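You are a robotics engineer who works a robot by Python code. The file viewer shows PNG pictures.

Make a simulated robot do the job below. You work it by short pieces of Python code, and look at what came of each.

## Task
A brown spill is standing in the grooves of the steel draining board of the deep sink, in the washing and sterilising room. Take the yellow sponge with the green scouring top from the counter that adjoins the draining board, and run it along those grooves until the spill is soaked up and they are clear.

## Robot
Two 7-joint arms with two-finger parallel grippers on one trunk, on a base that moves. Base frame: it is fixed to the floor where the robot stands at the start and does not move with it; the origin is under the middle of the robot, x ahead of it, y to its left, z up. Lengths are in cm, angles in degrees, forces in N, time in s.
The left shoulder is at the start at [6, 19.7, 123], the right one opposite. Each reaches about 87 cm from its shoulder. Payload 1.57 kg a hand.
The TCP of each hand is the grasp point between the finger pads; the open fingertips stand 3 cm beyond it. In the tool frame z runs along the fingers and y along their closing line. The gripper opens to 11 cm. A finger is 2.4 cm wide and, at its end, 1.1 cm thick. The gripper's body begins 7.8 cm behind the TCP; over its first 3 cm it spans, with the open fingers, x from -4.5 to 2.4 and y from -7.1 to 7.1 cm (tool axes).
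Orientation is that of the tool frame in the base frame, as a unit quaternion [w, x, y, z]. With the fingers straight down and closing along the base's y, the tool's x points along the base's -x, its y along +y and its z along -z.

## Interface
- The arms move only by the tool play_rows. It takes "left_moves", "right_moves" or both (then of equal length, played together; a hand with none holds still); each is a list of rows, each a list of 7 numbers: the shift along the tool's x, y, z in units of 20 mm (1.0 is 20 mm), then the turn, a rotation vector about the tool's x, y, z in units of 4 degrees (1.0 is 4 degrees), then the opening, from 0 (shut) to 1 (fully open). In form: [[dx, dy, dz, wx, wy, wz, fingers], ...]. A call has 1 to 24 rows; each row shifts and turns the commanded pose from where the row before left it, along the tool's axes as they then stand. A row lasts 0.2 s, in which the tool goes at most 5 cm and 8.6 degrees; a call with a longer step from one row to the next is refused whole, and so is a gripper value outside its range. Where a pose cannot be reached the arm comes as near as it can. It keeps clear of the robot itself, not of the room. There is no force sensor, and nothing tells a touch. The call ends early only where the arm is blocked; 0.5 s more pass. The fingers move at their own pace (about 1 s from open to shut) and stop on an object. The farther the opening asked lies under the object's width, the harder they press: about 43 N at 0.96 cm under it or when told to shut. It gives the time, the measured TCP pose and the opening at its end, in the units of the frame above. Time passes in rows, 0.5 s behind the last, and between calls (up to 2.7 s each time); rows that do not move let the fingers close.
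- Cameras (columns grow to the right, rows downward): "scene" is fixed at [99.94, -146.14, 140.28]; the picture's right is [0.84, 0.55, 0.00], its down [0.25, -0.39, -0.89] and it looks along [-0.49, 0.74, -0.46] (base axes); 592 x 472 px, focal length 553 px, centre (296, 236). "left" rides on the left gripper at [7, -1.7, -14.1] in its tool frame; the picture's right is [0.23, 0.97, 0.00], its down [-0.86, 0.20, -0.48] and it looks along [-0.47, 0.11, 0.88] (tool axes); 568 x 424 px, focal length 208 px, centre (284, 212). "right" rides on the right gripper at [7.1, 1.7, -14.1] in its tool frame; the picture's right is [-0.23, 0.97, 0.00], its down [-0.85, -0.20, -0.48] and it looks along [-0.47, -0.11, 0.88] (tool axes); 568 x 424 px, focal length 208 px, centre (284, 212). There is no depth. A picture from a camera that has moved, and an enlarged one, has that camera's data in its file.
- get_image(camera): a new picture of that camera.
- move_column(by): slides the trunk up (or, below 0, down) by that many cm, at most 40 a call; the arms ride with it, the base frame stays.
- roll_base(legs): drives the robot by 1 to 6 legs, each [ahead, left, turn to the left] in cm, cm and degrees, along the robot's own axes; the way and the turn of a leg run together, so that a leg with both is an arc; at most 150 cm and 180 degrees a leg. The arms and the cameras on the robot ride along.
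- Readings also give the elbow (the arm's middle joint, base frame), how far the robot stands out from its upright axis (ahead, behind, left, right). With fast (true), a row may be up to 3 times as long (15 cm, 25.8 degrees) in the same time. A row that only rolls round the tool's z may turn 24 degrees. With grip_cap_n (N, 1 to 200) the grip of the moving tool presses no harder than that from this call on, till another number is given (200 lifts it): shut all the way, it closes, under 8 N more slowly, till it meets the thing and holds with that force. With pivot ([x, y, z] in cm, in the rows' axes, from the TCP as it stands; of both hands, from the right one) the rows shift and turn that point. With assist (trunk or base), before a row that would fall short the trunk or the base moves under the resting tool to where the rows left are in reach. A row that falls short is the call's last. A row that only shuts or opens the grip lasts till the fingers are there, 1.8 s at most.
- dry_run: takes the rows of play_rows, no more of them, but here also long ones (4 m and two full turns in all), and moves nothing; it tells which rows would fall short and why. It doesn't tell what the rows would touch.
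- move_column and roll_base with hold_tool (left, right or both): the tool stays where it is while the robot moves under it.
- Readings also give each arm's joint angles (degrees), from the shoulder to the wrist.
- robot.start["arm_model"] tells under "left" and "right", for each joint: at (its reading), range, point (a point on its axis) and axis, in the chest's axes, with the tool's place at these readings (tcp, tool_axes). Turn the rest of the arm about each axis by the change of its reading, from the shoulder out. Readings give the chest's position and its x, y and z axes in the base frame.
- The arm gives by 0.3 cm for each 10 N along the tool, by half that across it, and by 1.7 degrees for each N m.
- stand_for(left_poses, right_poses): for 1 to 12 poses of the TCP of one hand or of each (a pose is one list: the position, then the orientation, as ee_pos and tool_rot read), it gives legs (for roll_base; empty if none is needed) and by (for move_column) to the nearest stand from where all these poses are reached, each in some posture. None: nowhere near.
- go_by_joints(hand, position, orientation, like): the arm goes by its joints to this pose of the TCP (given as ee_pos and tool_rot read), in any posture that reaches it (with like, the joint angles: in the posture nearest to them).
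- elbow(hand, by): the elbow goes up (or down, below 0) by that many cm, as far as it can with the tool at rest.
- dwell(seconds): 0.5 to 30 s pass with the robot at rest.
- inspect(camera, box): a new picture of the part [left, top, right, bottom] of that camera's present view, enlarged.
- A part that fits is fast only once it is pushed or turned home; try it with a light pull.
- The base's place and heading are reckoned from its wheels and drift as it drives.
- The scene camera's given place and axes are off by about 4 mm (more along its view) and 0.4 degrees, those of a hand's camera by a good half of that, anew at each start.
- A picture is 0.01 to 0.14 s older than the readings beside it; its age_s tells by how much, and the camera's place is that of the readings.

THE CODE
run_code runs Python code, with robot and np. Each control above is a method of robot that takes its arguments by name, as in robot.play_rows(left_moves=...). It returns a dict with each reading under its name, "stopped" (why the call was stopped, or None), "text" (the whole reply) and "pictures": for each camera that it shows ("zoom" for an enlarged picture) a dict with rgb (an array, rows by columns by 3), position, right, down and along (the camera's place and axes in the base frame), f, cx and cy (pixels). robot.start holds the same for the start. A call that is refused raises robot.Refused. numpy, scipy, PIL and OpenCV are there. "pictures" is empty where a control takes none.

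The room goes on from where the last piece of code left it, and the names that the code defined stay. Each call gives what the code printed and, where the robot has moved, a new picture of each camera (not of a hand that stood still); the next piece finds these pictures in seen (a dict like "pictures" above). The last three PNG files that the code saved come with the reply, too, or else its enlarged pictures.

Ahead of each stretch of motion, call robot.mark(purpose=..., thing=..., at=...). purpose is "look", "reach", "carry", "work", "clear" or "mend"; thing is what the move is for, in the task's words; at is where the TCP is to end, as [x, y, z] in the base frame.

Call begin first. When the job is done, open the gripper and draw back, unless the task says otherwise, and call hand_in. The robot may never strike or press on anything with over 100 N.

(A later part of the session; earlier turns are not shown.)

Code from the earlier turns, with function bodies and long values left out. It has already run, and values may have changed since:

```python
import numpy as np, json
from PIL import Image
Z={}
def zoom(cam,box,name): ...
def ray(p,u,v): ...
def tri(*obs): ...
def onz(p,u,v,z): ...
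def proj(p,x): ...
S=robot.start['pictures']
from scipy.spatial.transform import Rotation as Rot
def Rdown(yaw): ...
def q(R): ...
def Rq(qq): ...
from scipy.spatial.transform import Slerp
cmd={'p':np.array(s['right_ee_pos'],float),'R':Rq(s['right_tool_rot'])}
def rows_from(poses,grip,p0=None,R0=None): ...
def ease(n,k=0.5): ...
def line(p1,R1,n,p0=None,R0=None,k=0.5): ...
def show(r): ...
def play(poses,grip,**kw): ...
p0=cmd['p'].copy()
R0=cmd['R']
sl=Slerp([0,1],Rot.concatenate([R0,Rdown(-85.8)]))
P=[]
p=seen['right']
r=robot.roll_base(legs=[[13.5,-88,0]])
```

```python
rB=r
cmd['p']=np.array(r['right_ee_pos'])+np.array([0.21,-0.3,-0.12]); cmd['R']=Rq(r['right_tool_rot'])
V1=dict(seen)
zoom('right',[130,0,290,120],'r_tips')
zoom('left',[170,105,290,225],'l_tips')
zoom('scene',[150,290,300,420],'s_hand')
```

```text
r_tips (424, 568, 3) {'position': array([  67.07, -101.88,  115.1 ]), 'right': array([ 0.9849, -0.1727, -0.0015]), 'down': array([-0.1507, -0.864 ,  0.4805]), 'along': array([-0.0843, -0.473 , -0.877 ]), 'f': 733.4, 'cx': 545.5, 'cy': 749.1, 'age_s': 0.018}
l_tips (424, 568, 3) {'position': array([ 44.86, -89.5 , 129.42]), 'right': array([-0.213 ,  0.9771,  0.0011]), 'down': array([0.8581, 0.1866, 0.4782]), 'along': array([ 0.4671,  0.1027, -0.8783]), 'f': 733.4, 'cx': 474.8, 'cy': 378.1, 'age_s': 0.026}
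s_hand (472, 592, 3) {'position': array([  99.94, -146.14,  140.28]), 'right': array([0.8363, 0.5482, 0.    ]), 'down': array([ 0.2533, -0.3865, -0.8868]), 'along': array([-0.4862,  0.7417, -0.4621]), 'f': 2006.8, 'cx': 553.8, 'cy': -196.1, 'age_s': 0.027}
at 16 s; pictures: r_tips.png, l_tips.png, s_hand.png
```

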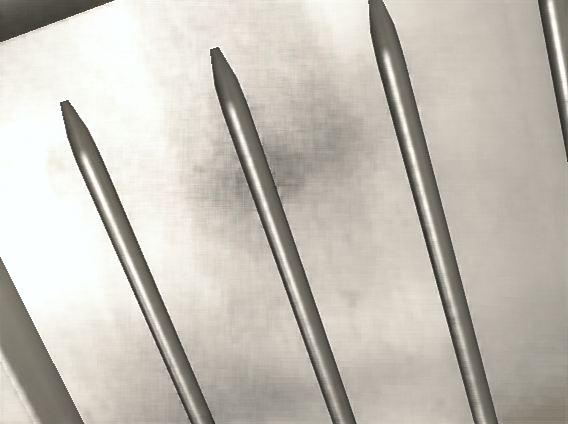

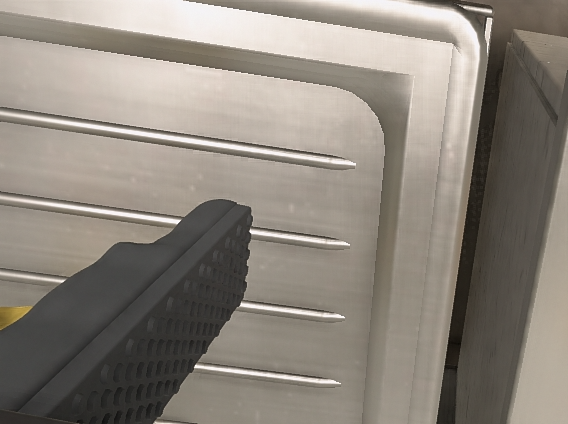

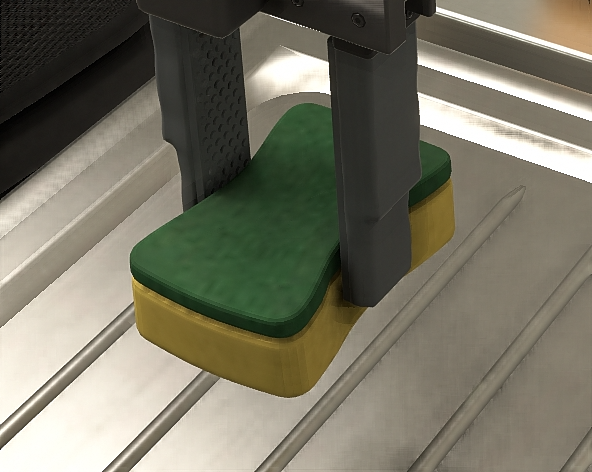

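```python
print(tri((Z['r_tips'],64,101),(Z['l_tips'],356,165)))
print(tri((Z['r_tips'],214,48),(Z['l_tips'],350,245)))
print(tri((Z['r_tips'],374,-2),(Z['l_tips'],345,317)))
for z in (88.5,89,89.5):
    print(z,'r',[onz(Z['r_tips'],u,v,z).tolist() for u,v in [(64,101),(202,423),(214,48),(344,423),(374,-2),(486,423)]])
    print(z,'l',[onz(Z['l_tips'],u,v,z).tolist() for u,v in [(356,165),(0,115),(350,245),(0,199),(345,317),(0,275),(341,383)]])
# rib spacing from the right camera
import cv2
def ortho(p,z,x0,x1,y0,y1,k=20):
    # top view: columns = -y (to the right), rows = -x (down)
    ys=np.arange(y1,y0,-1/k); xs=np.arange(x1,x0,-1/k)
    X,Y=np.meshgrid(xs,ys,indexing='ij')
    D=np.stack([X,Y,np.full_like(X,z)],-1)-p['position']
    a=D@p['along']; u=p['cx']+p['f']*(D@p['right'])/a; v=p['cy']+p['f']*(D@p['down'])/a
    return cv2.remap(p['rgb'],(u-0.5).astype('f4'),(v-0.5).astype('f4'),cv2.INTER_CUBIC)
def grid(im,x0,x1,y0,y1,k=20):
    im=im.copy()
    for x in range(int(np.ceil(x0/5))*5,int(x1)+1,5):
        v=int((x1-x)*k); cv2.line(im,(0,v),(14,v),(255,0,0),1); cv2.putText(im,str(x),(16,v+4),0,0.45,(255,0,0),1)
    for y in range(int(np.ceil(y0/5))*5,int(y1)+1,5):
        u=int((y1-y)*k); cv2.line(im,(u,0),(u,14),(255,0,0),1); cv2.putText(im,str(y),(u-18,28),0,0.45,(255,0,0),1)
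    return im
zoom('left',[20,110,200,245],'l_spill')
B=(50,85,-140,-88)
Image.fromarray(grid(ortho(Z['l_spill'],89,*B),*B)).save('o_l.png')
Image.fromarray(grid(ortho(V1['right'],89,*B),*B)).save('o_r.png')
R=Rq(r['right_tool_rot']);p=np.array(r['right_ee_pos'])
for sy in(1,):
  for xx in(-1.2,1.2):
    for yy in (2.53,3.63):
      X=p+R.apply([xx,sy*yy,3]); print(sy,xx,yy,X.round(2),proj(Z['s_hand'],X).round())
```

```text
(array([ 54.96, -93.8 ,  88.85]), [0.09, 0.09])
(array([ 59.48, -93.52,  88.95]), [0.08, 0.08])
(array([ 63.99, -93.26,  88.92]), [0.03, 0.03])
88.5 r [[54.85, -93.62, 88.5], [55.39, -102.07, 88.5], [59.39, -93.3, 88.5], [60.05, -102.89, 88.5], [63.96, -93.09, 88.5], [64.7, -103.7, 88.5]]
88.5 l [[55.01, -93.92, 88.5], [56.43, -112.75, 88.5], [59.6, -93.63, 88.5], [61.11, -113.15, 88.5], [64.17, -93.32, 88.5], [65.81, -113.55, 88.5], [68.78, -92.97, 88.5]]
89 r [[55.07, -93.77, 89.0], [55.61, -102.07, 89.0], [59.54, -93.46, 89.0], [60.18, -102.87, 89.0], [64.01, -93.26, 89.0], [64.74, -103.67, 89.0]]
89 l [[54.88, -93.86, 89.0], [56.29, -112.46, 89.0], [59.42, -93.58, 89.0], [60.91, -112.86, 89.0], [63.93, -93.28, 89.0], [65.55, -113.25, 89.0], [68.49, -92.93, 89.0]]
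89.5 r [[55.3, -93.93, 89.5], [55.83, -102.07, 89.5], [59.68, -93.62, 89.5], [60.31, -102.85, 89.5], [64.07, -93.42, 89.5], [64.79, -103.64, 89.5]]
89.5 l [[54.76, -93.81, 89.5], [56.15, -112.18, 89.5], [59.24, -93.53, 89.5], [60.71, -112.57, 89.5], [63.7, -93.23, 89.5], [65.29, -112.96, 89.5], [68.2, -92.89, 89.5]]
l_spill (424, 568, 3) {'position': array([ 44.86, -89.5 , 129.42]), 'right': array([-0.213 ,  0.9771,  0.0011]), 'down': array([0.8581, 0.1866, 0.4782]), 'along': array([ 0.4671,  0.1027, -0.8783]), 'f': 651.9, 'cx': 830.5, 'cy': 320.4, 'age_s': 0.026}
1 -1.2 2.53 [  68.53 -109.91   98.12] [345. 306.]
1 -1.2 3.63 [  69.63 -109.85   98.12] [375. 319.]
1 1.2 2.53 [  68.39 -107.51   98.11] [389. 262.]
1 1.2 3.63 [  69.49 -107.45   98.11] [418. 273.]
at 16 s; pictures: l_spill.png, o_l.png, o_r.png
```

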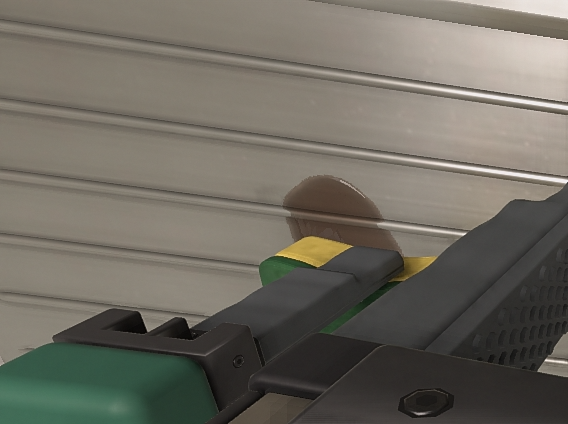

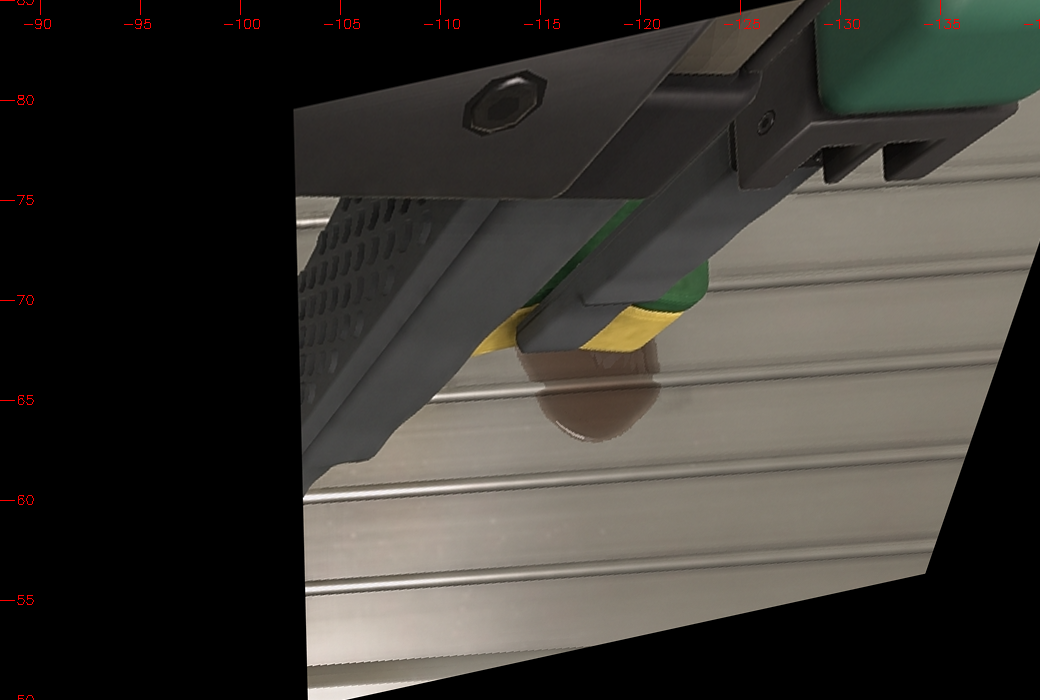

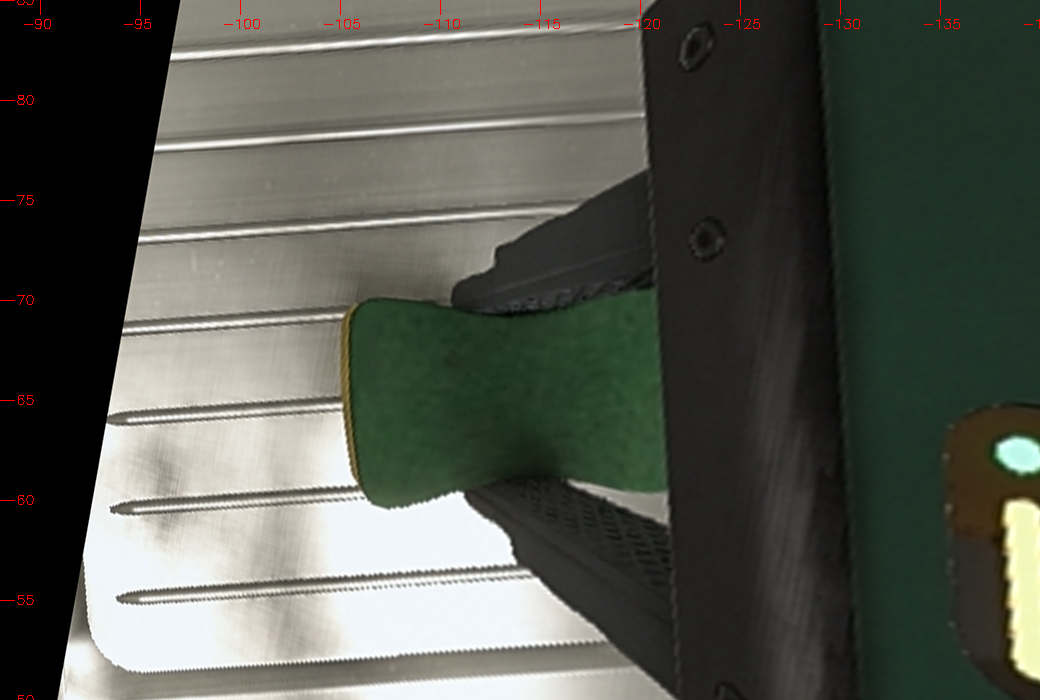

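```python
ang=np.radians(4.05); gd=np.array([np.sin(ang),-np.cos(ang),0]); gn=np.array([np.cos(ang),np.sin(ang),0])
G0=np.array([61.75,-93.35,0])   # centre of the groove between ribs 2 and 3, at the rib tips
def G(lane,sdist,z): return G0+gn*4.5*lane+gd*sdist+np.array([0,0,z])
off=np.array([0.22,0,-0.1])  # command minus measured, in free air
RW=Rdown(-85.95)
print(G(0,13,92.8),G(0,34,92.8),G(2,34,92.8))
robot.mark(purpose='carry',thing='yellow sponge',at=G(0,13,92.8).round(1).tolist())
p0=cmd['p'].copy(); p1=G(0,13,92.8)+off
sl=Slerp([0,1],Rot.concatenate([cmd['R'],RW]))
P=[]
for tz,tx in [(0.1,0.15),(0.33,0.5),(0.6,0.82),(0.8,0.97),(0.92,1),(0.98,1),(1,1)]:
    P.append((np.array([p0[0]+(p1[0]-p0[0])*tx,p0[1]+(p1[1]-p0[1])*tx,p0[2]+(p1[2]-p0[2])*tz]),sl(tx)))
r=play(P,0.45)
zoom('scene',[150,352,300,472],'s_down')
zoom('left',[60,130,220,250],'l_down')
```

```text
[  62.66815082 -106.31753635   92.8       ] [  64.15131752 -127.26509508   92.8       ] [  73.12884269 -126.6294522    92.8       ]
t 17.9 stopped None pos [62.54, -105.99, 93.2] cmd [  62.89 -106.32   92.7 ] rot err [-0.17  0.16  0.25] gap 5.04 j [-18.4, 46.2, -17.5, 105.2, 23.6, 32.1, 70.8] chest [14.03, -88.89, 122.91]
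s_down (472, 592, 3) {'position': array([  99.94, -146.14,  140.28]), 'right': array([0.8363, 0.5482, 0.    ]), 'down': array([ 0.2533, -0.3865, -0.8868]), 'along': array([-0.4862,  0.7417, -0.4621]), 'f': 2174.1, 'cx': 575.3, 'cy': -456.3, 'age_s': 0.037}
l_down (424, 568, 3) {'position': array([ 44.94, -89.29, 129.34]), 'right': array([-0.2143,  0.9767,  0.0016]), 'down': array([0.8576, 0.1874, 0.4789]), 'along': array([ 0.4675,  0.1039, -0.8779]), 'f': 733.4, 'cx': 792.8, 'cy': 289.7, 'age_s': 0.037}
at 18 s; pictures: scene, right, s_down.png, l_down.png
```

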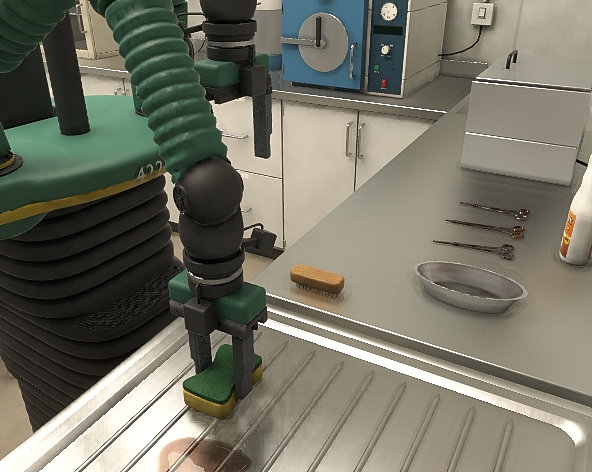

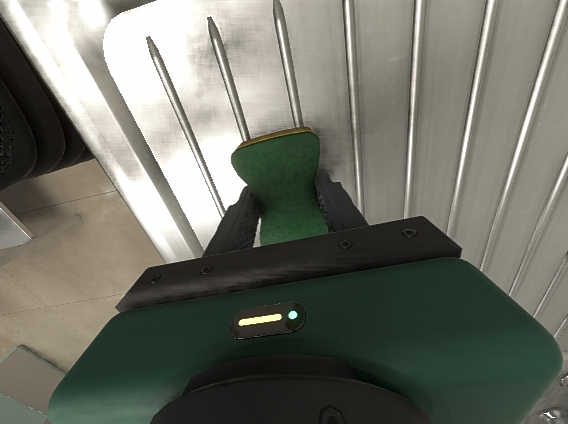

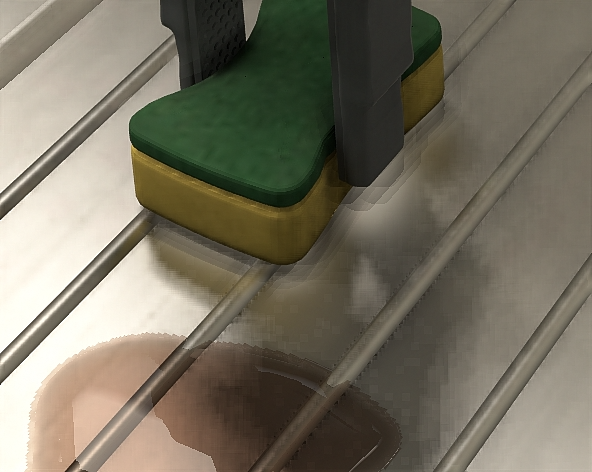

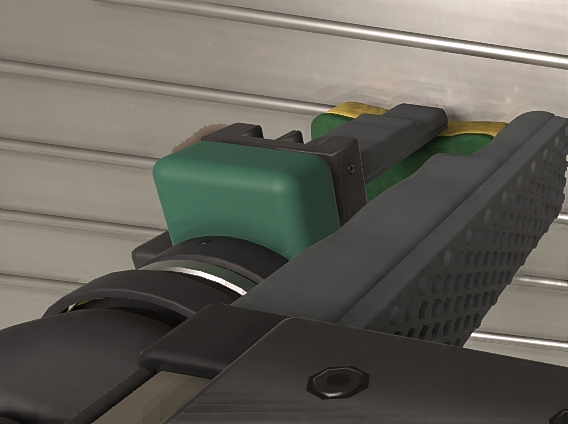

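```python
offxy=np.array([0.28,-0.1,0])
robot.mark(purpose='work',thing='brown spill in the grooves',at=G(0,34,93.2).round(1).tolist())
P=line(G(0,34,92.8)+offxy,RW,22,k=0.3)
r=play(P,0.45)
zoom('scene',[130,352,280,472],'s_1')
zoom('right',[170,10,400,180],'r_1')
```

```text
t 22.7 stopped None pos [64.13, -126.85, 93.21] cmd [  64.43 -127.37   92.8 ] rot err [-0.01  0.16  0.25] gap 5.09 j [9.3, 52.1, -17.0, 91.7, 21.2, 39.5, 48.3] chest [14.06, -88.9, 122.9]
s_1 (472, 592, 3) {'position': array([  99.94, -146.14,  140.28]), 'right': array([0.8363, 0.5482, 0.    ]), 'down': array([ 0.2533, -0.3865, -0.8868]), 'along': array([-0.4862,  0.7417, -0.4621]), 'f': 2174.1, 'cx': 653.9, 'cy': -456.3, 'age_s': 0.046}
r_1 (424, 568, 3) {'position': array([  65.18, -119.63,  107.13]), 'right': array([ 0.9882, -0.1535, -0.0034]), 'down': array([-0.1332, -0.8677,  0.4789]), 'along': array([-0.0764, -0.4728, -0.8779]), 'f': 512.6, 'cx': 281.5, 'cy': 500.9, 'age_s': 0.037}
at 23 s; pictures: scene, right, s_1.png, r_1.png
```

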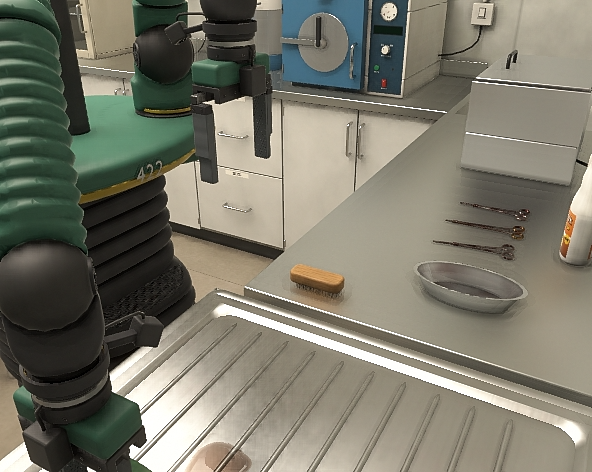

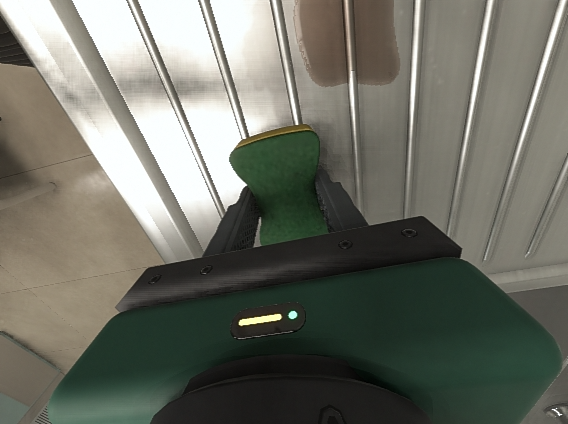

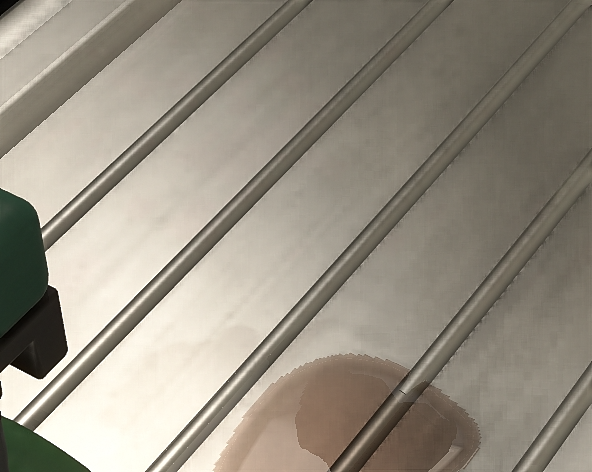

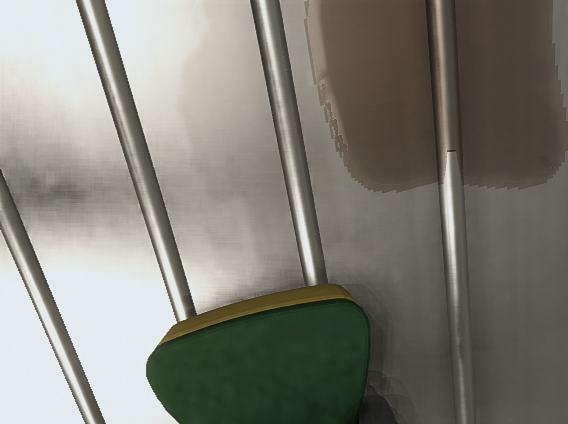

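```python
def hop(l0,l1,sd,z,h=1.2):
    return [(G(l0+(l1-l0)*t,sd,z+h*u)+offxy,RW) for t,u in [(0.08,0.75),(0.5,1.1),(0.92,0.75),(1,0)]]
robot.mark(purpose='work',thing='brown spill in the grooves',at=G(1,13,93.2).round(1).tolist())
H=hop(0,1,34,92.8)
P=H+line(G(1,13,92.8)+offxy,RW,20,p0=H[-1][0],R0=RW,k=0.2)
print(robot.dry_run(right_moves=rows_from(P,0.45))['text'])
r=play(P,0.45)
zoom('scene',[150,352,300,472],'s_2')
zoom('left',[20,130,180,250],'l_2')
```

```text
every row is in reach
t 27.8 stopped None pos [67.11, -105.91, 93.13] cmd [  67.44 -106.1    92.8 ] rot err [-0.33  0.15  0.25] gap 5.09 j [-17.4, 51.6, -18.1, 93.1, 22.1, 38.9, 73.3] chest [14.06, -88.94, 122.9]
s_2 (472, 592, 3) {'position': array([  99.94, -146.14,  140.28]), 'right': array([0.8363, 0.5482, 0.    ]), 'down': array([ 0.2533, -0.3865, -0.8868]), 'along': array([-0.4862,  0.7417, -0.4621]), 'f': 2174.1, 'cx': 575.3, 'cy': -456.3, 'age_s': 0.037}
l_2 (424, 568, 3) {'position': array([ 44.81, -89.53, 129.44]), 'right': array([-0.2143,  0.9767,  0.0026]), 'down': array([0.8584, 0.1871, 0.4776]), 'along': array([ 0.466 ,  0.1046, -0.8786]), 'f': 733.4, 'cx': 934.1, 'cy': 289.7, 'age_s': 0.037}
at 28 s; pictures: scene, right, s_2.png, l_2.png
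```

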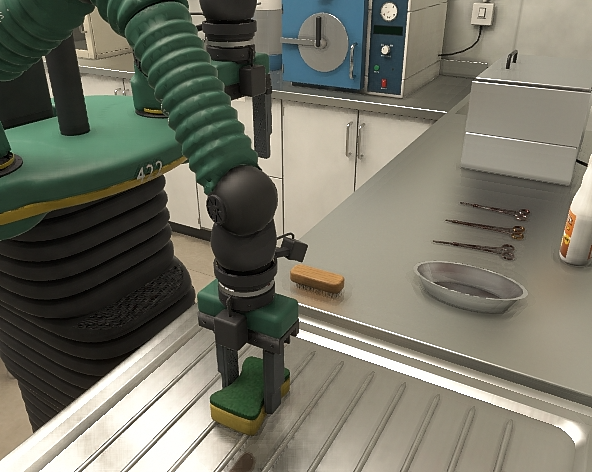

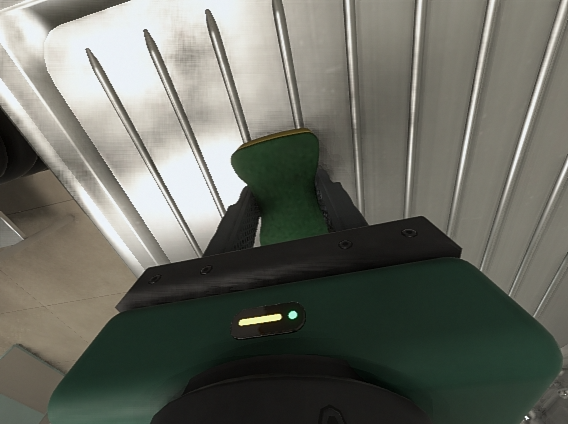

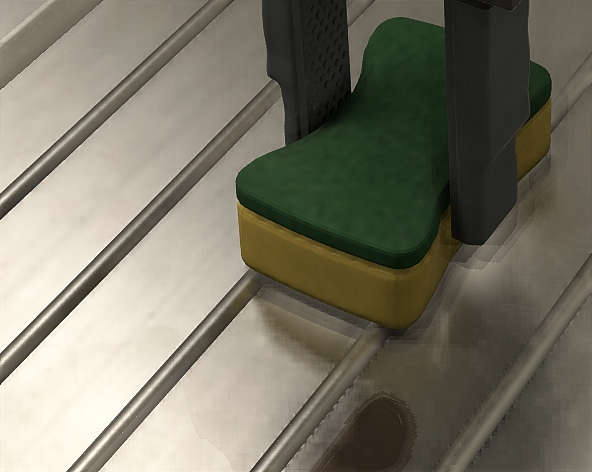

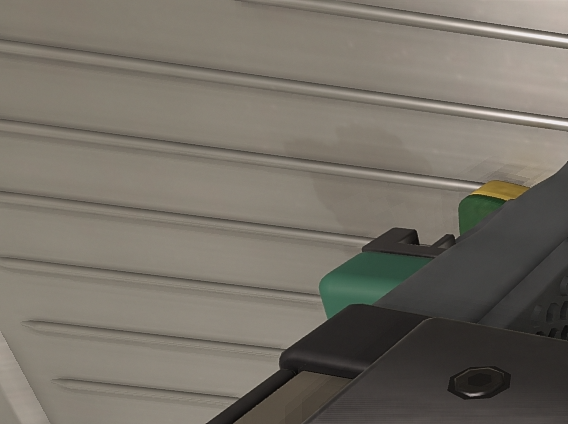

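```python
robot.mark(purpose='work',thing='brown spill in the grooves',at=G(2,34,93.1).round(1).tolist())
H=hop(1,2,13,92.75)
P=H+line(G(2,34,92.75)+offxy,RW,20,p0=H[-1][0],R0=RW,k=0.2)
d=robot.dry_run(right_moves=rows_from(P,0.45))['text'];print(d)
if 'every row' in d:
    r=play(P,0.45)
    zoom('scene',[130,352,280,472],'s_3')
    zoom('right',[140,0,380,180],'r_3')
    zoom('left',[60,130,200,235],'l_3')
```

```text
every row is in reach
t 32.9 stopped None pos [73.09, -126.28, 93.13] cmd [  73.41 -126.73   92.75] rot err [0.07 0.25 0.25] gap 5.09 j [8.1, 65.4, -18.1, 62.9, 20.3, 54.6, 57.0] chest [14.08, -88.92, 122.9]
s_3 (472, 592, 3) {'position': array([  99.94, -146.14,  140.28]), 'right': array([0.8363, 0.5482, 0.    ]), 'down': array([ 0.2533, -0.3865, -0.8868]), 'along': array([-0.4862,  0.7417, -0.4621]), 'f': 2174.1, 'cx': 653.9, 'cy': -456.3, 'age_s': 0.029}
r_3 (424, 568, 3) {'position': array([  74.25, -119.1 ,  107.19]), 'right': array([ 0.9882, -0.1531, -0.0025]), 'down': array([-0.1332, -0.8676,  0.4793]), 'along': array([-0.0755, -0.4733, -0.8777]), 'f': 488.9, 'cx': 340.5, 'cy': 499.4, 'age_s': 0.02}
l_3 (424, 568, 3) {'position': array([ 44.8 , -89.49, 129.44]), 'right': array([-0.2144,  0.9767,  0.002 ]), 'down': array([0.8583, 0.1875, 0.4776]), 'along': array([ 0.4661,  0.1041, -0.8785]), 'f': 838.1, 'cx': 905.9, 'cy': 331.1, 'age_s': 0.028}
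at 33 s; pictures: scene, right, s_3.png, r_3.png, l_3.png
```

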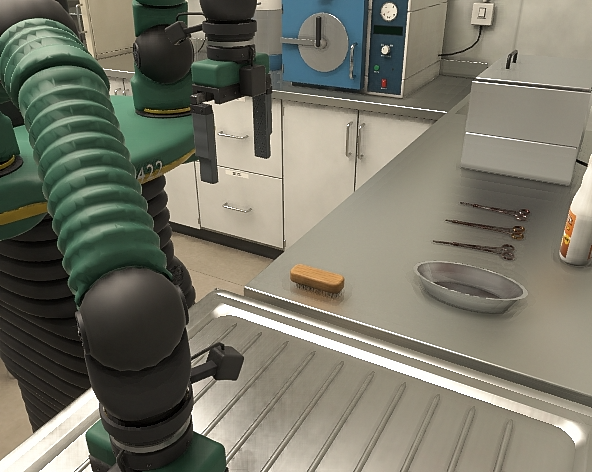

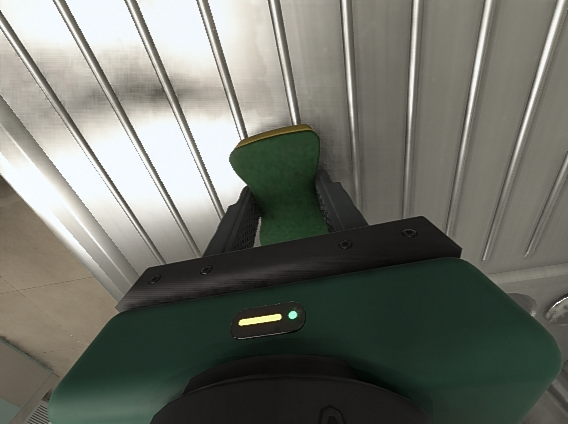

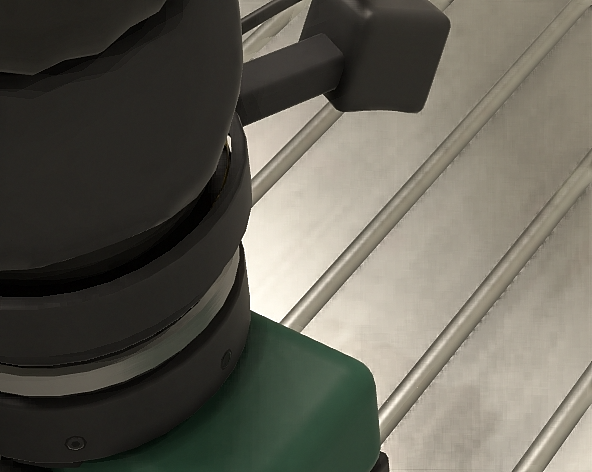

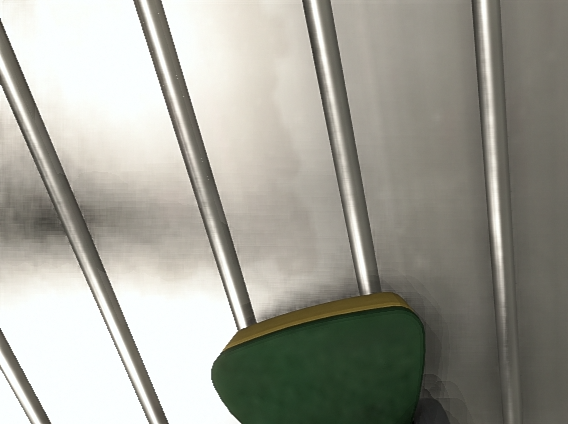

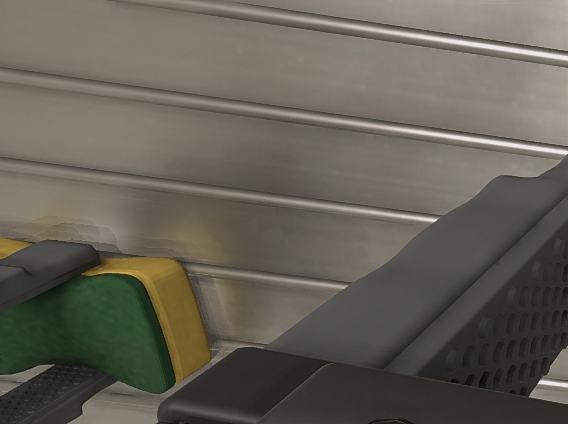

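```python
def chroma(p,name):
    a=cv2.GaussianBlur(p['rgb'].astype('f4'),(0,0),1.5)
    c=(a[...,0]-a[...,1])/(a.sum(-1)/3+1)
    m=np.median(c)
    im=np.clip(128+(c-m)*2500,0,255).astype('u1')
    Image.fromarray(np.hstack([p['rgb'],np.dstack([im]*3)])).save(name)
chroma(Z['r_3'],'c_r3.png');chroma(Z['l_3'],'c_l3.png');chroma(Z['l_2'],'c_l2.png')
```

```text
at 33 s; pictures: c_r3.png, c_l3.png, c_l2.png
```

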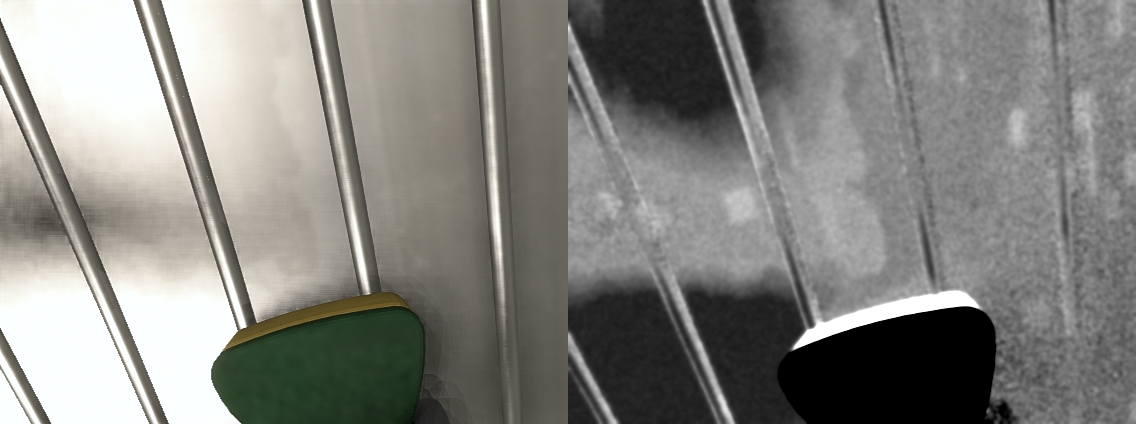

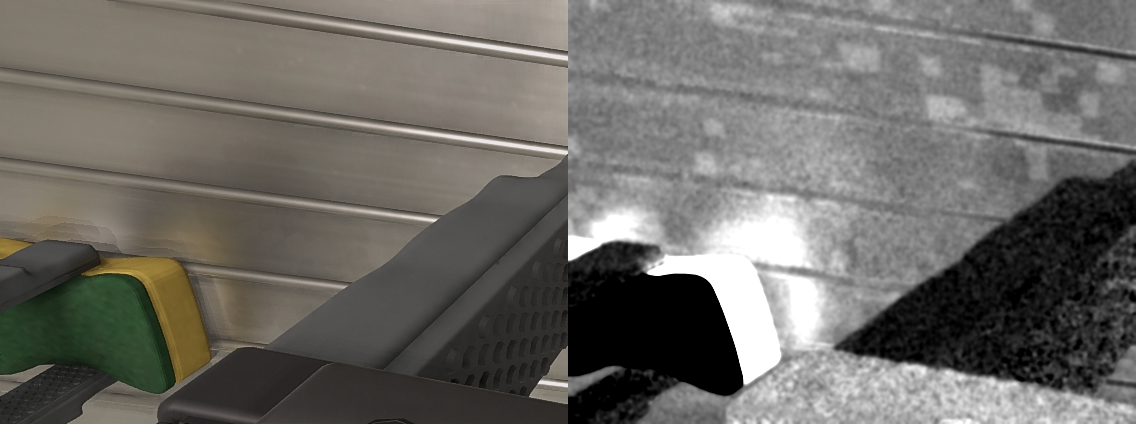

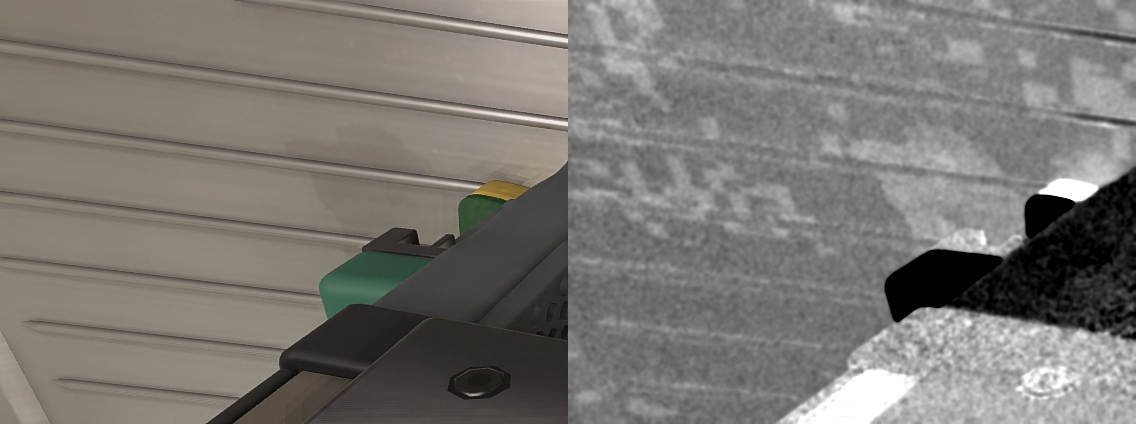

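```python
robot.mark(purpose='carry',thing='yellow sponge',at=[69.8,-125,101])
p0=cmd['p'].copy(); p1=np.array([70,-125.3,101.])
P=[]
for tz,tx in [(0.08,0),(0.28,0.08),(0.55,0.35),(0.8,0.7),(0.95,0.92),(1,1)]:
    P.append((np.array([p0[0]+(p1[0]-p0[0])*tx,p0[1]+(p1[1]-p0[1])*tx,p0[2]+(p1[2]-p0[2])*tz]),RW))
r=play(P,0.45)
zoom('right',[180,10,400,175],'r_4')
zoom('left',[40,130,180,235],'l_4')
chroma(Z['r_4'],'c_r4.png');chroma(Z['l_4'],'c_l4.png')
```

```text
t 34.4 stopped None pos [69.67, -125.01, 101.1] cmd [  70.  -125.3  101. ] rot err [-0.09  0.24  0.25] gap 5.04 j [4.8, 49.8, -20.0, 78.4, 18.3, 55.0, 56.2] chest [14.21, -88.96, 122.92]
r_4 (424, 568, 3) {'position': array([  70.82, -117.99,  114.95]), 'right': array([ 0.9881, -0.1535, -0.0024]), 'down': array([-0.1334, -0.8664,  0.4811]), 'along': array([-0.0759, -0.4751, -0.8766]), 'f': 533.4, 'cx': 268.6, 'cy': 519.1, 'age_s': 0.018}
l_4 (424, 568, 3) {'position': array([ 45.01, -89.55, 129.41]), 'right': array([-0.2146,  0.9767,  0.0032]), 'down': array([0.8587, 0.1871, 0.4771]), 'along': array([ 0.4654,  0.1051, -0.8788]), 'f': 838.1, 'cx': 986.6, 'cy': 331.1, 'age_s': 0.026}
at 34 s; pictures: scene, right, l_4.png, c_r4.png, c_l4.png
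```

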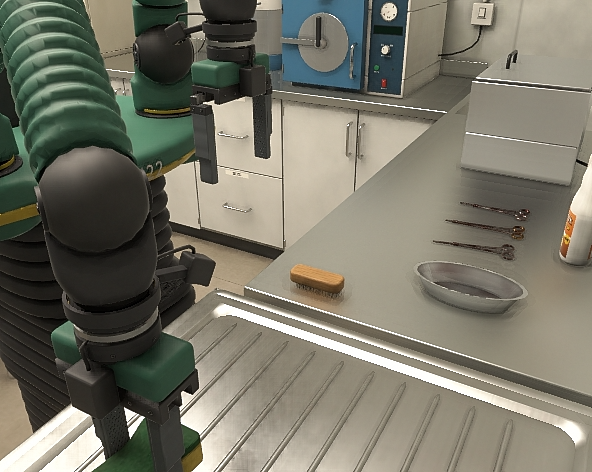

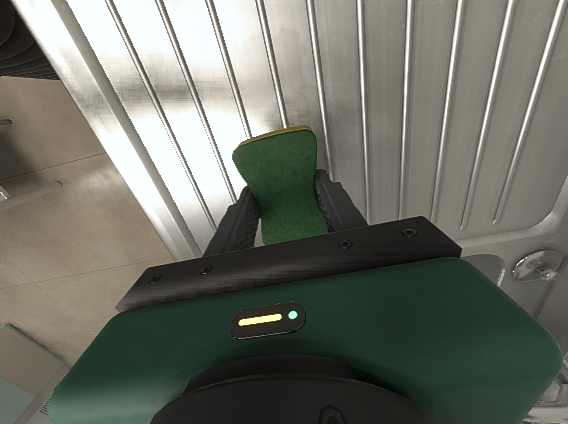

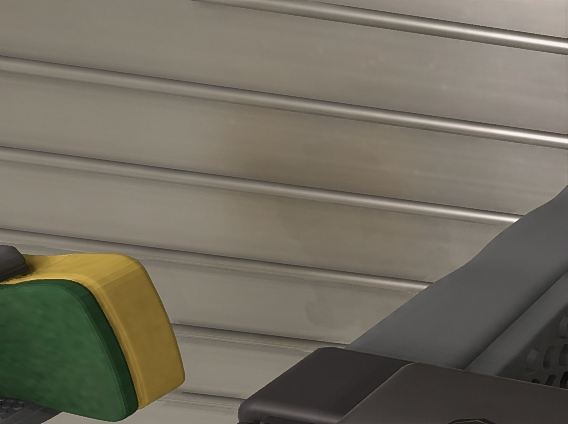

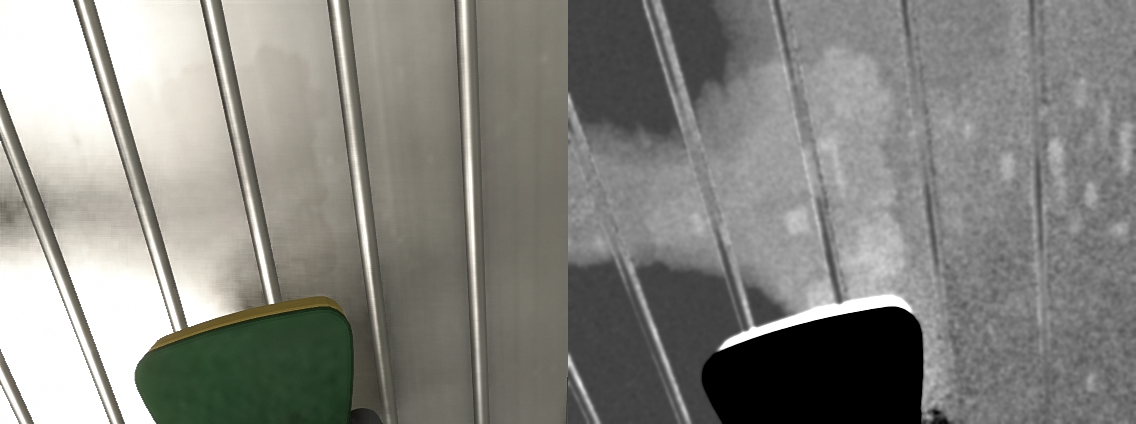

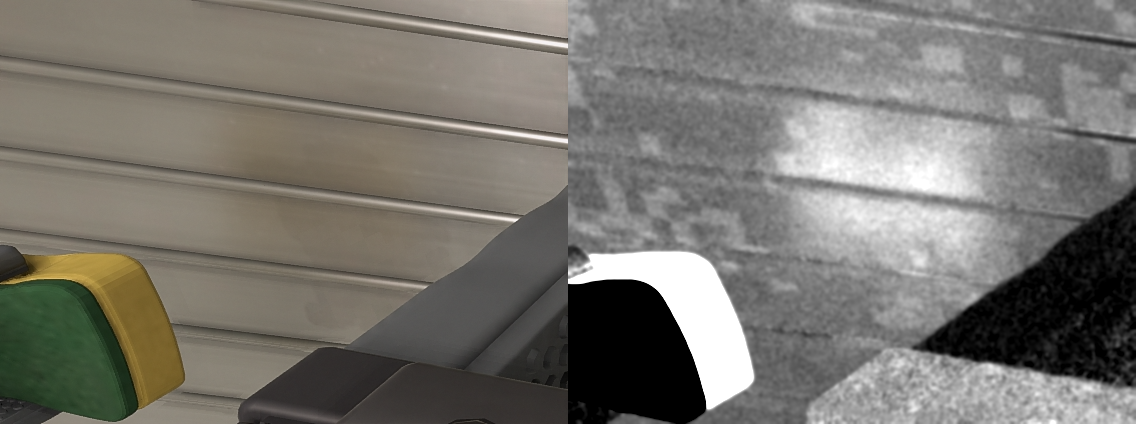

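```python
B=(58,78,-130,-106)
ims=[]
for n in ['l_spill','l_2','l_3','l_4','r_4','r_3']:
    o=ortho(Z[n],88.9,*B).astype('f4')
    g=cv2.GaussianBlur(o.mean(-1),(0,0),1.5)
    # divide out the along-groove background
    M=cv2.getRotationMatrix2D((240,200),-4.05,1); g=cv2.warpAffine(g,M,(g.shape[1],g.shape[0]),borderMode=cv2.BORDER_REPLICATE)
    bg=cv2.GaussianBlur(g,(0,0),sigmaX=50,sigmaY=0.1)
    e=np.clip(128+(g/(bg+1)-1)*2200,0,255).astype('u1')
    cv2.putText(e,n,(5,20),0,0.7,255,2)
    ims.append(e)
Image.fromarray(np.vstack([np.hstack(ims[:3]),np.hstack(ims[3:])])).save('cmp.png')
```

```text
at 34 s; pictures: cmp.png
```

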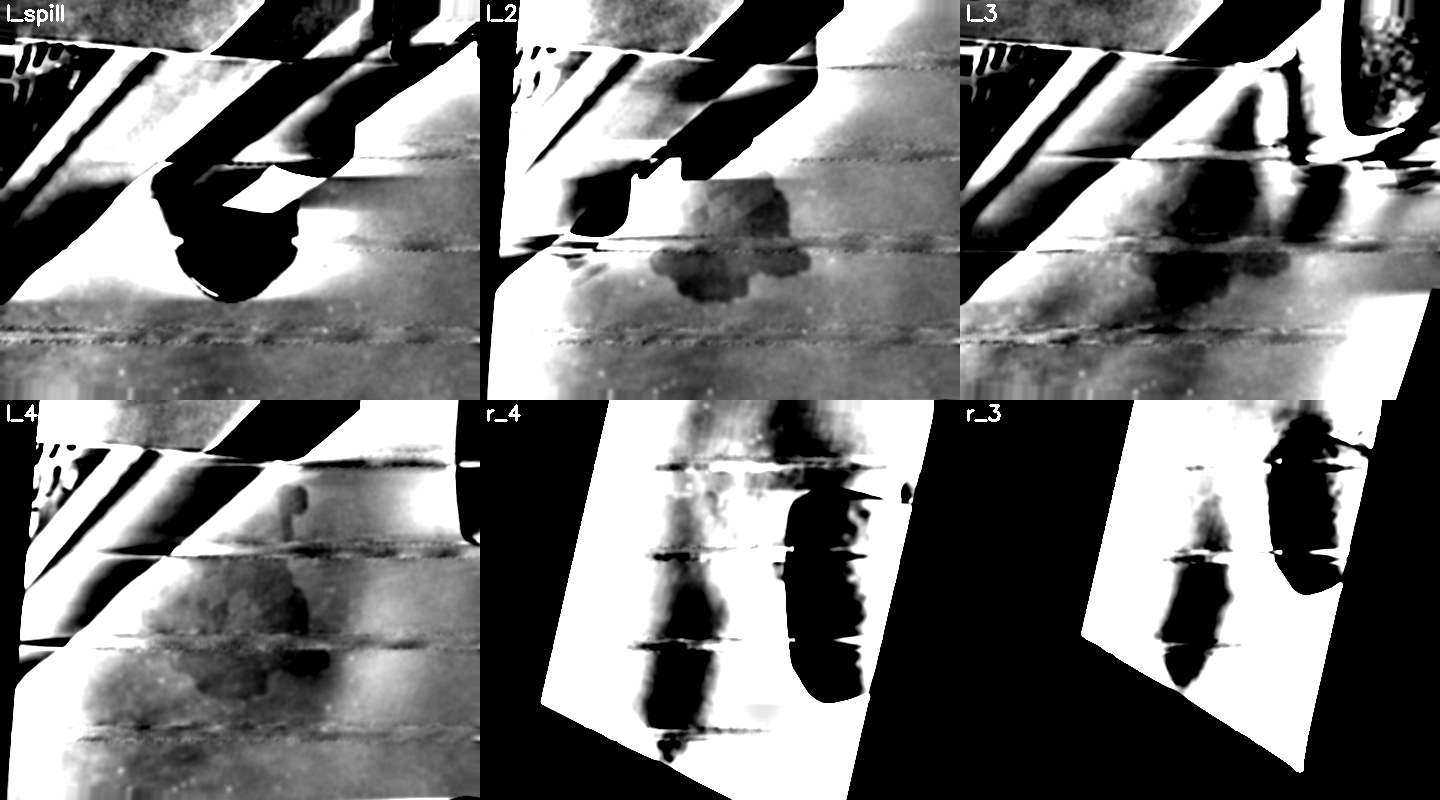

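```python
def og(n):
    o=ortho(Z[n],88.9,*B).astype('f4')
    M=cv2.getRotationMatrix2D((240,200),-4.05,1)
    return cv2.warpAffine(o,M,(o.shape[1],o.shape[0]),borderMode=cv2.BORDER_REPLICATE)
for n in ['l_spill','l_2','l_3','l_4']:
    o=og(n); print(n)
    print(' A',o[280:292,170:330].mean((0,2))[::8].round(1))
    print(' lobe',o[257:267,290:370].mean((0,2))[::5].round(1))
    print(' B',o[205:225,270:350].mean((0,2))[::5].round(1))
```

```text
l_spill
 A [135.9 135.6 134.1 124.  108.8  80.3  71.7  71.1  70.2  71.3  74.9  82.4
 101.9 126.8 128.7 128.3 127.9 128.  127.9 128.3]
 lobe [ 86.9 111.3 122.8 121.4 119.9 119.  116.7 116.5 122.9 125.2 125.7 125.7
 126.9 127.  126.1 125.7]
 B [ 95.6  91.1  88.2  68.7  73.5  88.6 122.4 123.2 124.1 125.6 126.5 127.6
 128.3 128.2 128.8 129.2]
l_2
 A [134.7 134.3 133.1 130.8 123.5 122.5 122.1 123.1 122.8 123.1 123.3 123.6
 124.  129.6 128.5 128.5 128.  128.5 128.4 128.7]
 lobe [114.5 114.5 115.  115.  115.5 115.8 116.2 116.7 119.2 123.9 124.2 124.8
 126.6 126.  125.4 124.9]
 B [115.5 115.3 115.5 115.8 116.1 116.8 117.3 118.3 124.9 127.2 127.8 129.
 129.  129.1 129.7 130.1]
l_3
 A [104.6 103.3 101.4  99.   94.   92.5  91.7  92.8  92.8  94.5  96.3  97.8
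  99.9 105.1 105.9 107.3 109.  110.4 112.7 114.8]
 lobe [ 91.4  92.2  93.4  94.8  95.4  97.4  99.4 100.7 104.2 108.  109.7 111.9
 115.  115.  116.5 116.8]
 B [81.6 82.  83.  84.4 85.2 87.4 88.9 89.6 92.5 94.4 93.5 93.5 92.2 90.6
 89.8 89. ]
l_4
 A [119.9 119.8 118.6 115.9 111.6 111.4 111.1 111.5 111.1 109.5 109.  108.3
 108.8 111.3 110.9 111.4 111.8 112.6 113.1 115.3]
 lobe [ 99.2  99.   99.7  99.4  99.3 100.6 101.2 102.1 106.3 109.  110.9 114.4
 117.5 117.6 120.1 121.3]
 B [107.1 106.9 106.8 106.8 106.6 106.  106.4 106.8 111.  112.  112.7 113.8
 114.1 115.1 116.2 117.6]
at 34 s; pictures: none, as the robot has not moved
```

```python
robot.mark(purpose='work',thing='brown spill in the grooves',at=G(1,13,93.0).round(1).tolist())
p0=cmd['p'].copy(); p1=G(1,32,92.62)+offxy
H=[]
for tz,tx in [(0.15,0.25),(0.45,0.65),(0.75,0.92),(0.93,1),(1,1)]:
    H.append((np.array([p0[0]+(p1[0]-p0[0])*tx,p0[1]+(p1[1]-p0[1])*tx,p0[2]+(p1[2]-p0[2])*tz]),RW))
P=H+line(G(1,13,92.62)+offxy,RW,19,p0=H[-1][0],R0=RW,k=0.1)
r=play(P,0.45)
zoom('scene',[150,352,300,472],'s_5')
zoom('left',[20,130,180,250],'l_5')
def enh(n):
    g=cv2.GaussianBlur(og(n).mean(-1),(0,0),1.5)
    bg=cv2.GaussianBlur(g,(0,0),sigmaX=50,sigmaY=0.1)
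    e=np.clip(128+(g/(bg+1)-1)*2200,0,255).astype('u1'); cv2.putText(e,n,(5,20),0,0.7,255,2); return e
Image.fromarray(np.hstack([enh('l_2'),enh('l_5')])).save('cmp.png')
for n in ['l_2','l_5']:
    o=og(n); print(n)
    print(' A',o[280:292,170:330].mean((0,2))[::8].round(1))
    print(' B',o[205:225,270:350].mean((0,2))[::5].round(1))
```

```text
t 39.6 stopped None pos [67.17, -105.93, 93.09] cmd [  67.44 -106.1    92.62] rot err [-0.41  0.23  0.25] gap 5.05 j [-17.3, 51.8, -17.9, 93.0, 22.0, 38.8, 73.5] chest [14.12, -88.81, 122.96]
s_5 (472, 592, 3) {'position': array([  99.94, -146.14,  140.28]), 'right': array([0.8363, 0.5482, 0.    ]), 'down': array([ 0.2533, -0.3865, -0.8868]), 'along': array([-0.4862,  0.7417, -0.4621]), 'f': 2174.1, 'cx': 575.3, 'cy': -456.3, 'age_s': 0.018}
l_5 (424, 568, 3) {'position': array([ 44.85, -89.53, 129.41]), 'right': array([-0.2126,  0.9771,  0.0017]), 'down': array([0.8583, 0.1859, 0.4783]), 'along': array([ 0.4671,  0.1031, -0.8782]), 'f': 733.4, 'cx': 934.1, 'cy': 289.7, 'age_s': 0.017}
l_2
 A [134.7 134.3 133.1 130.8 123.5 122.5 122.1 123.1 122.8 123.1 123.3 123.6
 124.  129.6 128.5 128.5 128.  128.5 128.4 128.7]
 B [115.5 115.3 115.5 115.8 116.1 116.8 117.3 118.3 124.9 127.2 127.8 129.
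 129.  129.1 129.7 130.1]
l_5
 A [127.7 126.5 125.8 124.6 121.1 120.  119.8 119.8 119.9 120.7 120.6 120.7
 120.2 122.2 121.7 121.3 121.1 120.8 121.  121.4]
 B [112.8 112.6 112.7 112.7 112.9 113.7 114.4 115.  116.8 119.  120.5 121.2
 121.9 121.6 121.9 122.4]
at 40 s; pictures: scene, right, s_5.png, l_5.png, cmp.png
```

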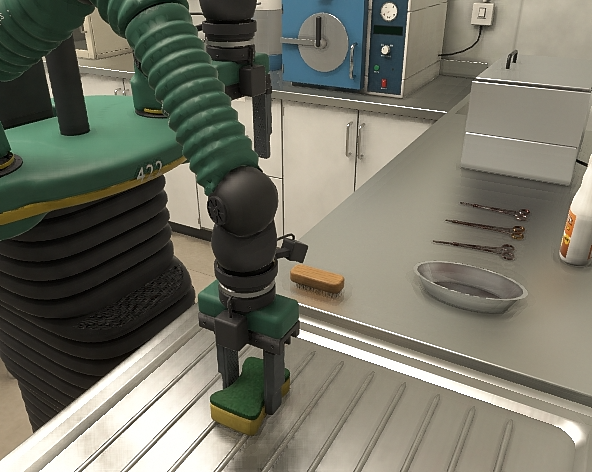

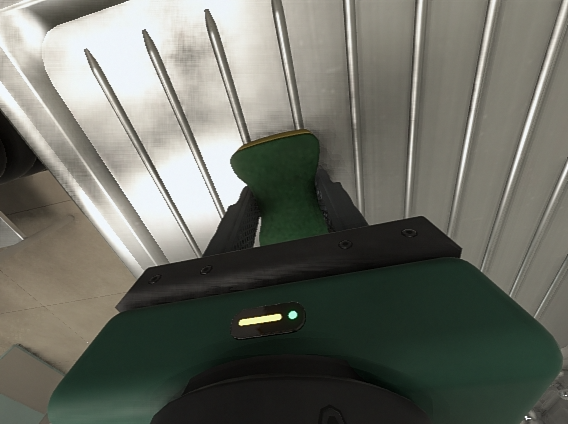

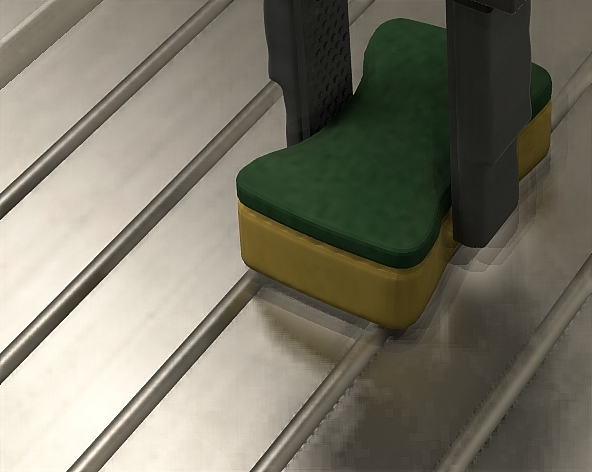

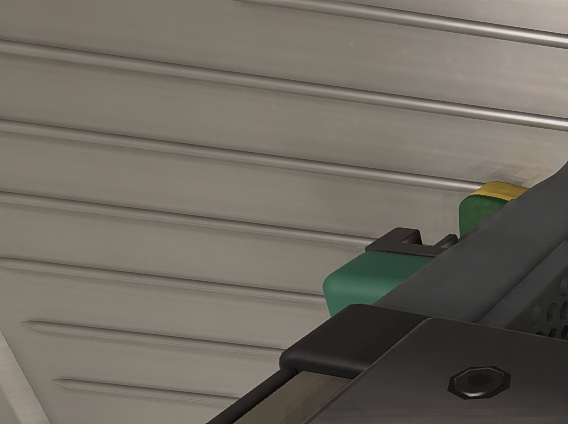

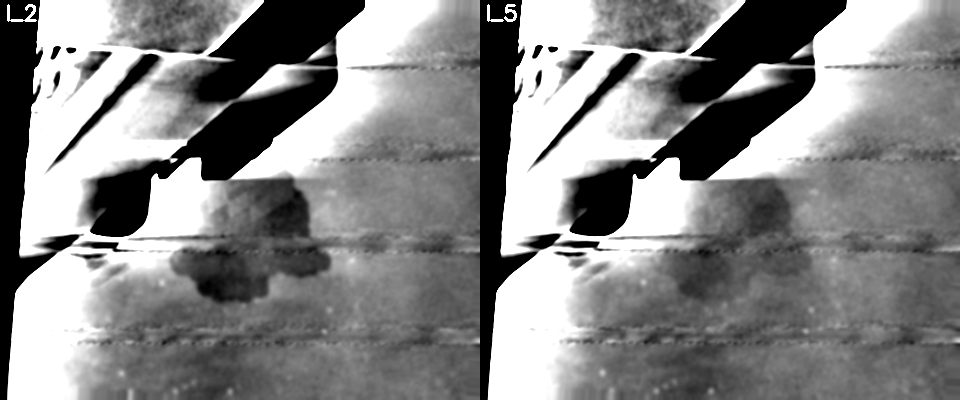

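```python
robot.mark(purpose='carry',thing='yellow sponge',at=[67.2,-106.2,101])
P=line([67.44,-106.4,101],RW,5,k=0.8)
r=play(P,0.45)
zoom('scene',[130,352,280,472],'s_6')
zoom('left',[20,130,200,265],'l_6')
```

```text
t 41.0 stopped None pos [67.01, -106.11, 101.13] cmd [  67.44 -106.4   101.  ] rot err [-0.08  0.08  0.25] gap 5.05 j [-19.3, 41.8, -21.2, 93.9, 18.7, 47.9, 75.2] chest [14.2, -88.84, 122.91]
s_6 (472, 592, 3) {'position': array([  99.94, -146.14,  140.28]), 'right': array([0.8363, 0.5482, 0.    ]), 'down': array([ 0.2533, -0.3865, -0.8868]), 'along': array([-0.4862,  0.7417, -0.4621]), 'f': 2174.1, 'cx': 653.9, 'cy': -456.3, 'age_s': 0.032}
l_6 (424, 568, 3) {'position': array([ 44.9 , -89.5 , 129.41]), 'right': array([-0.2125,  0.9771,  0.0015]), 'down': array([0.8585, 0.1861, 0.4779]), 'along': array([ 0.4667,  0.1028, -0.8785]), 'f': 651.9, 'cx': 830.5, 'cy': 257.5, 'age_s': 0.031}
at 41 s; pictures: scene, right, s_6.png, l_6.png
```

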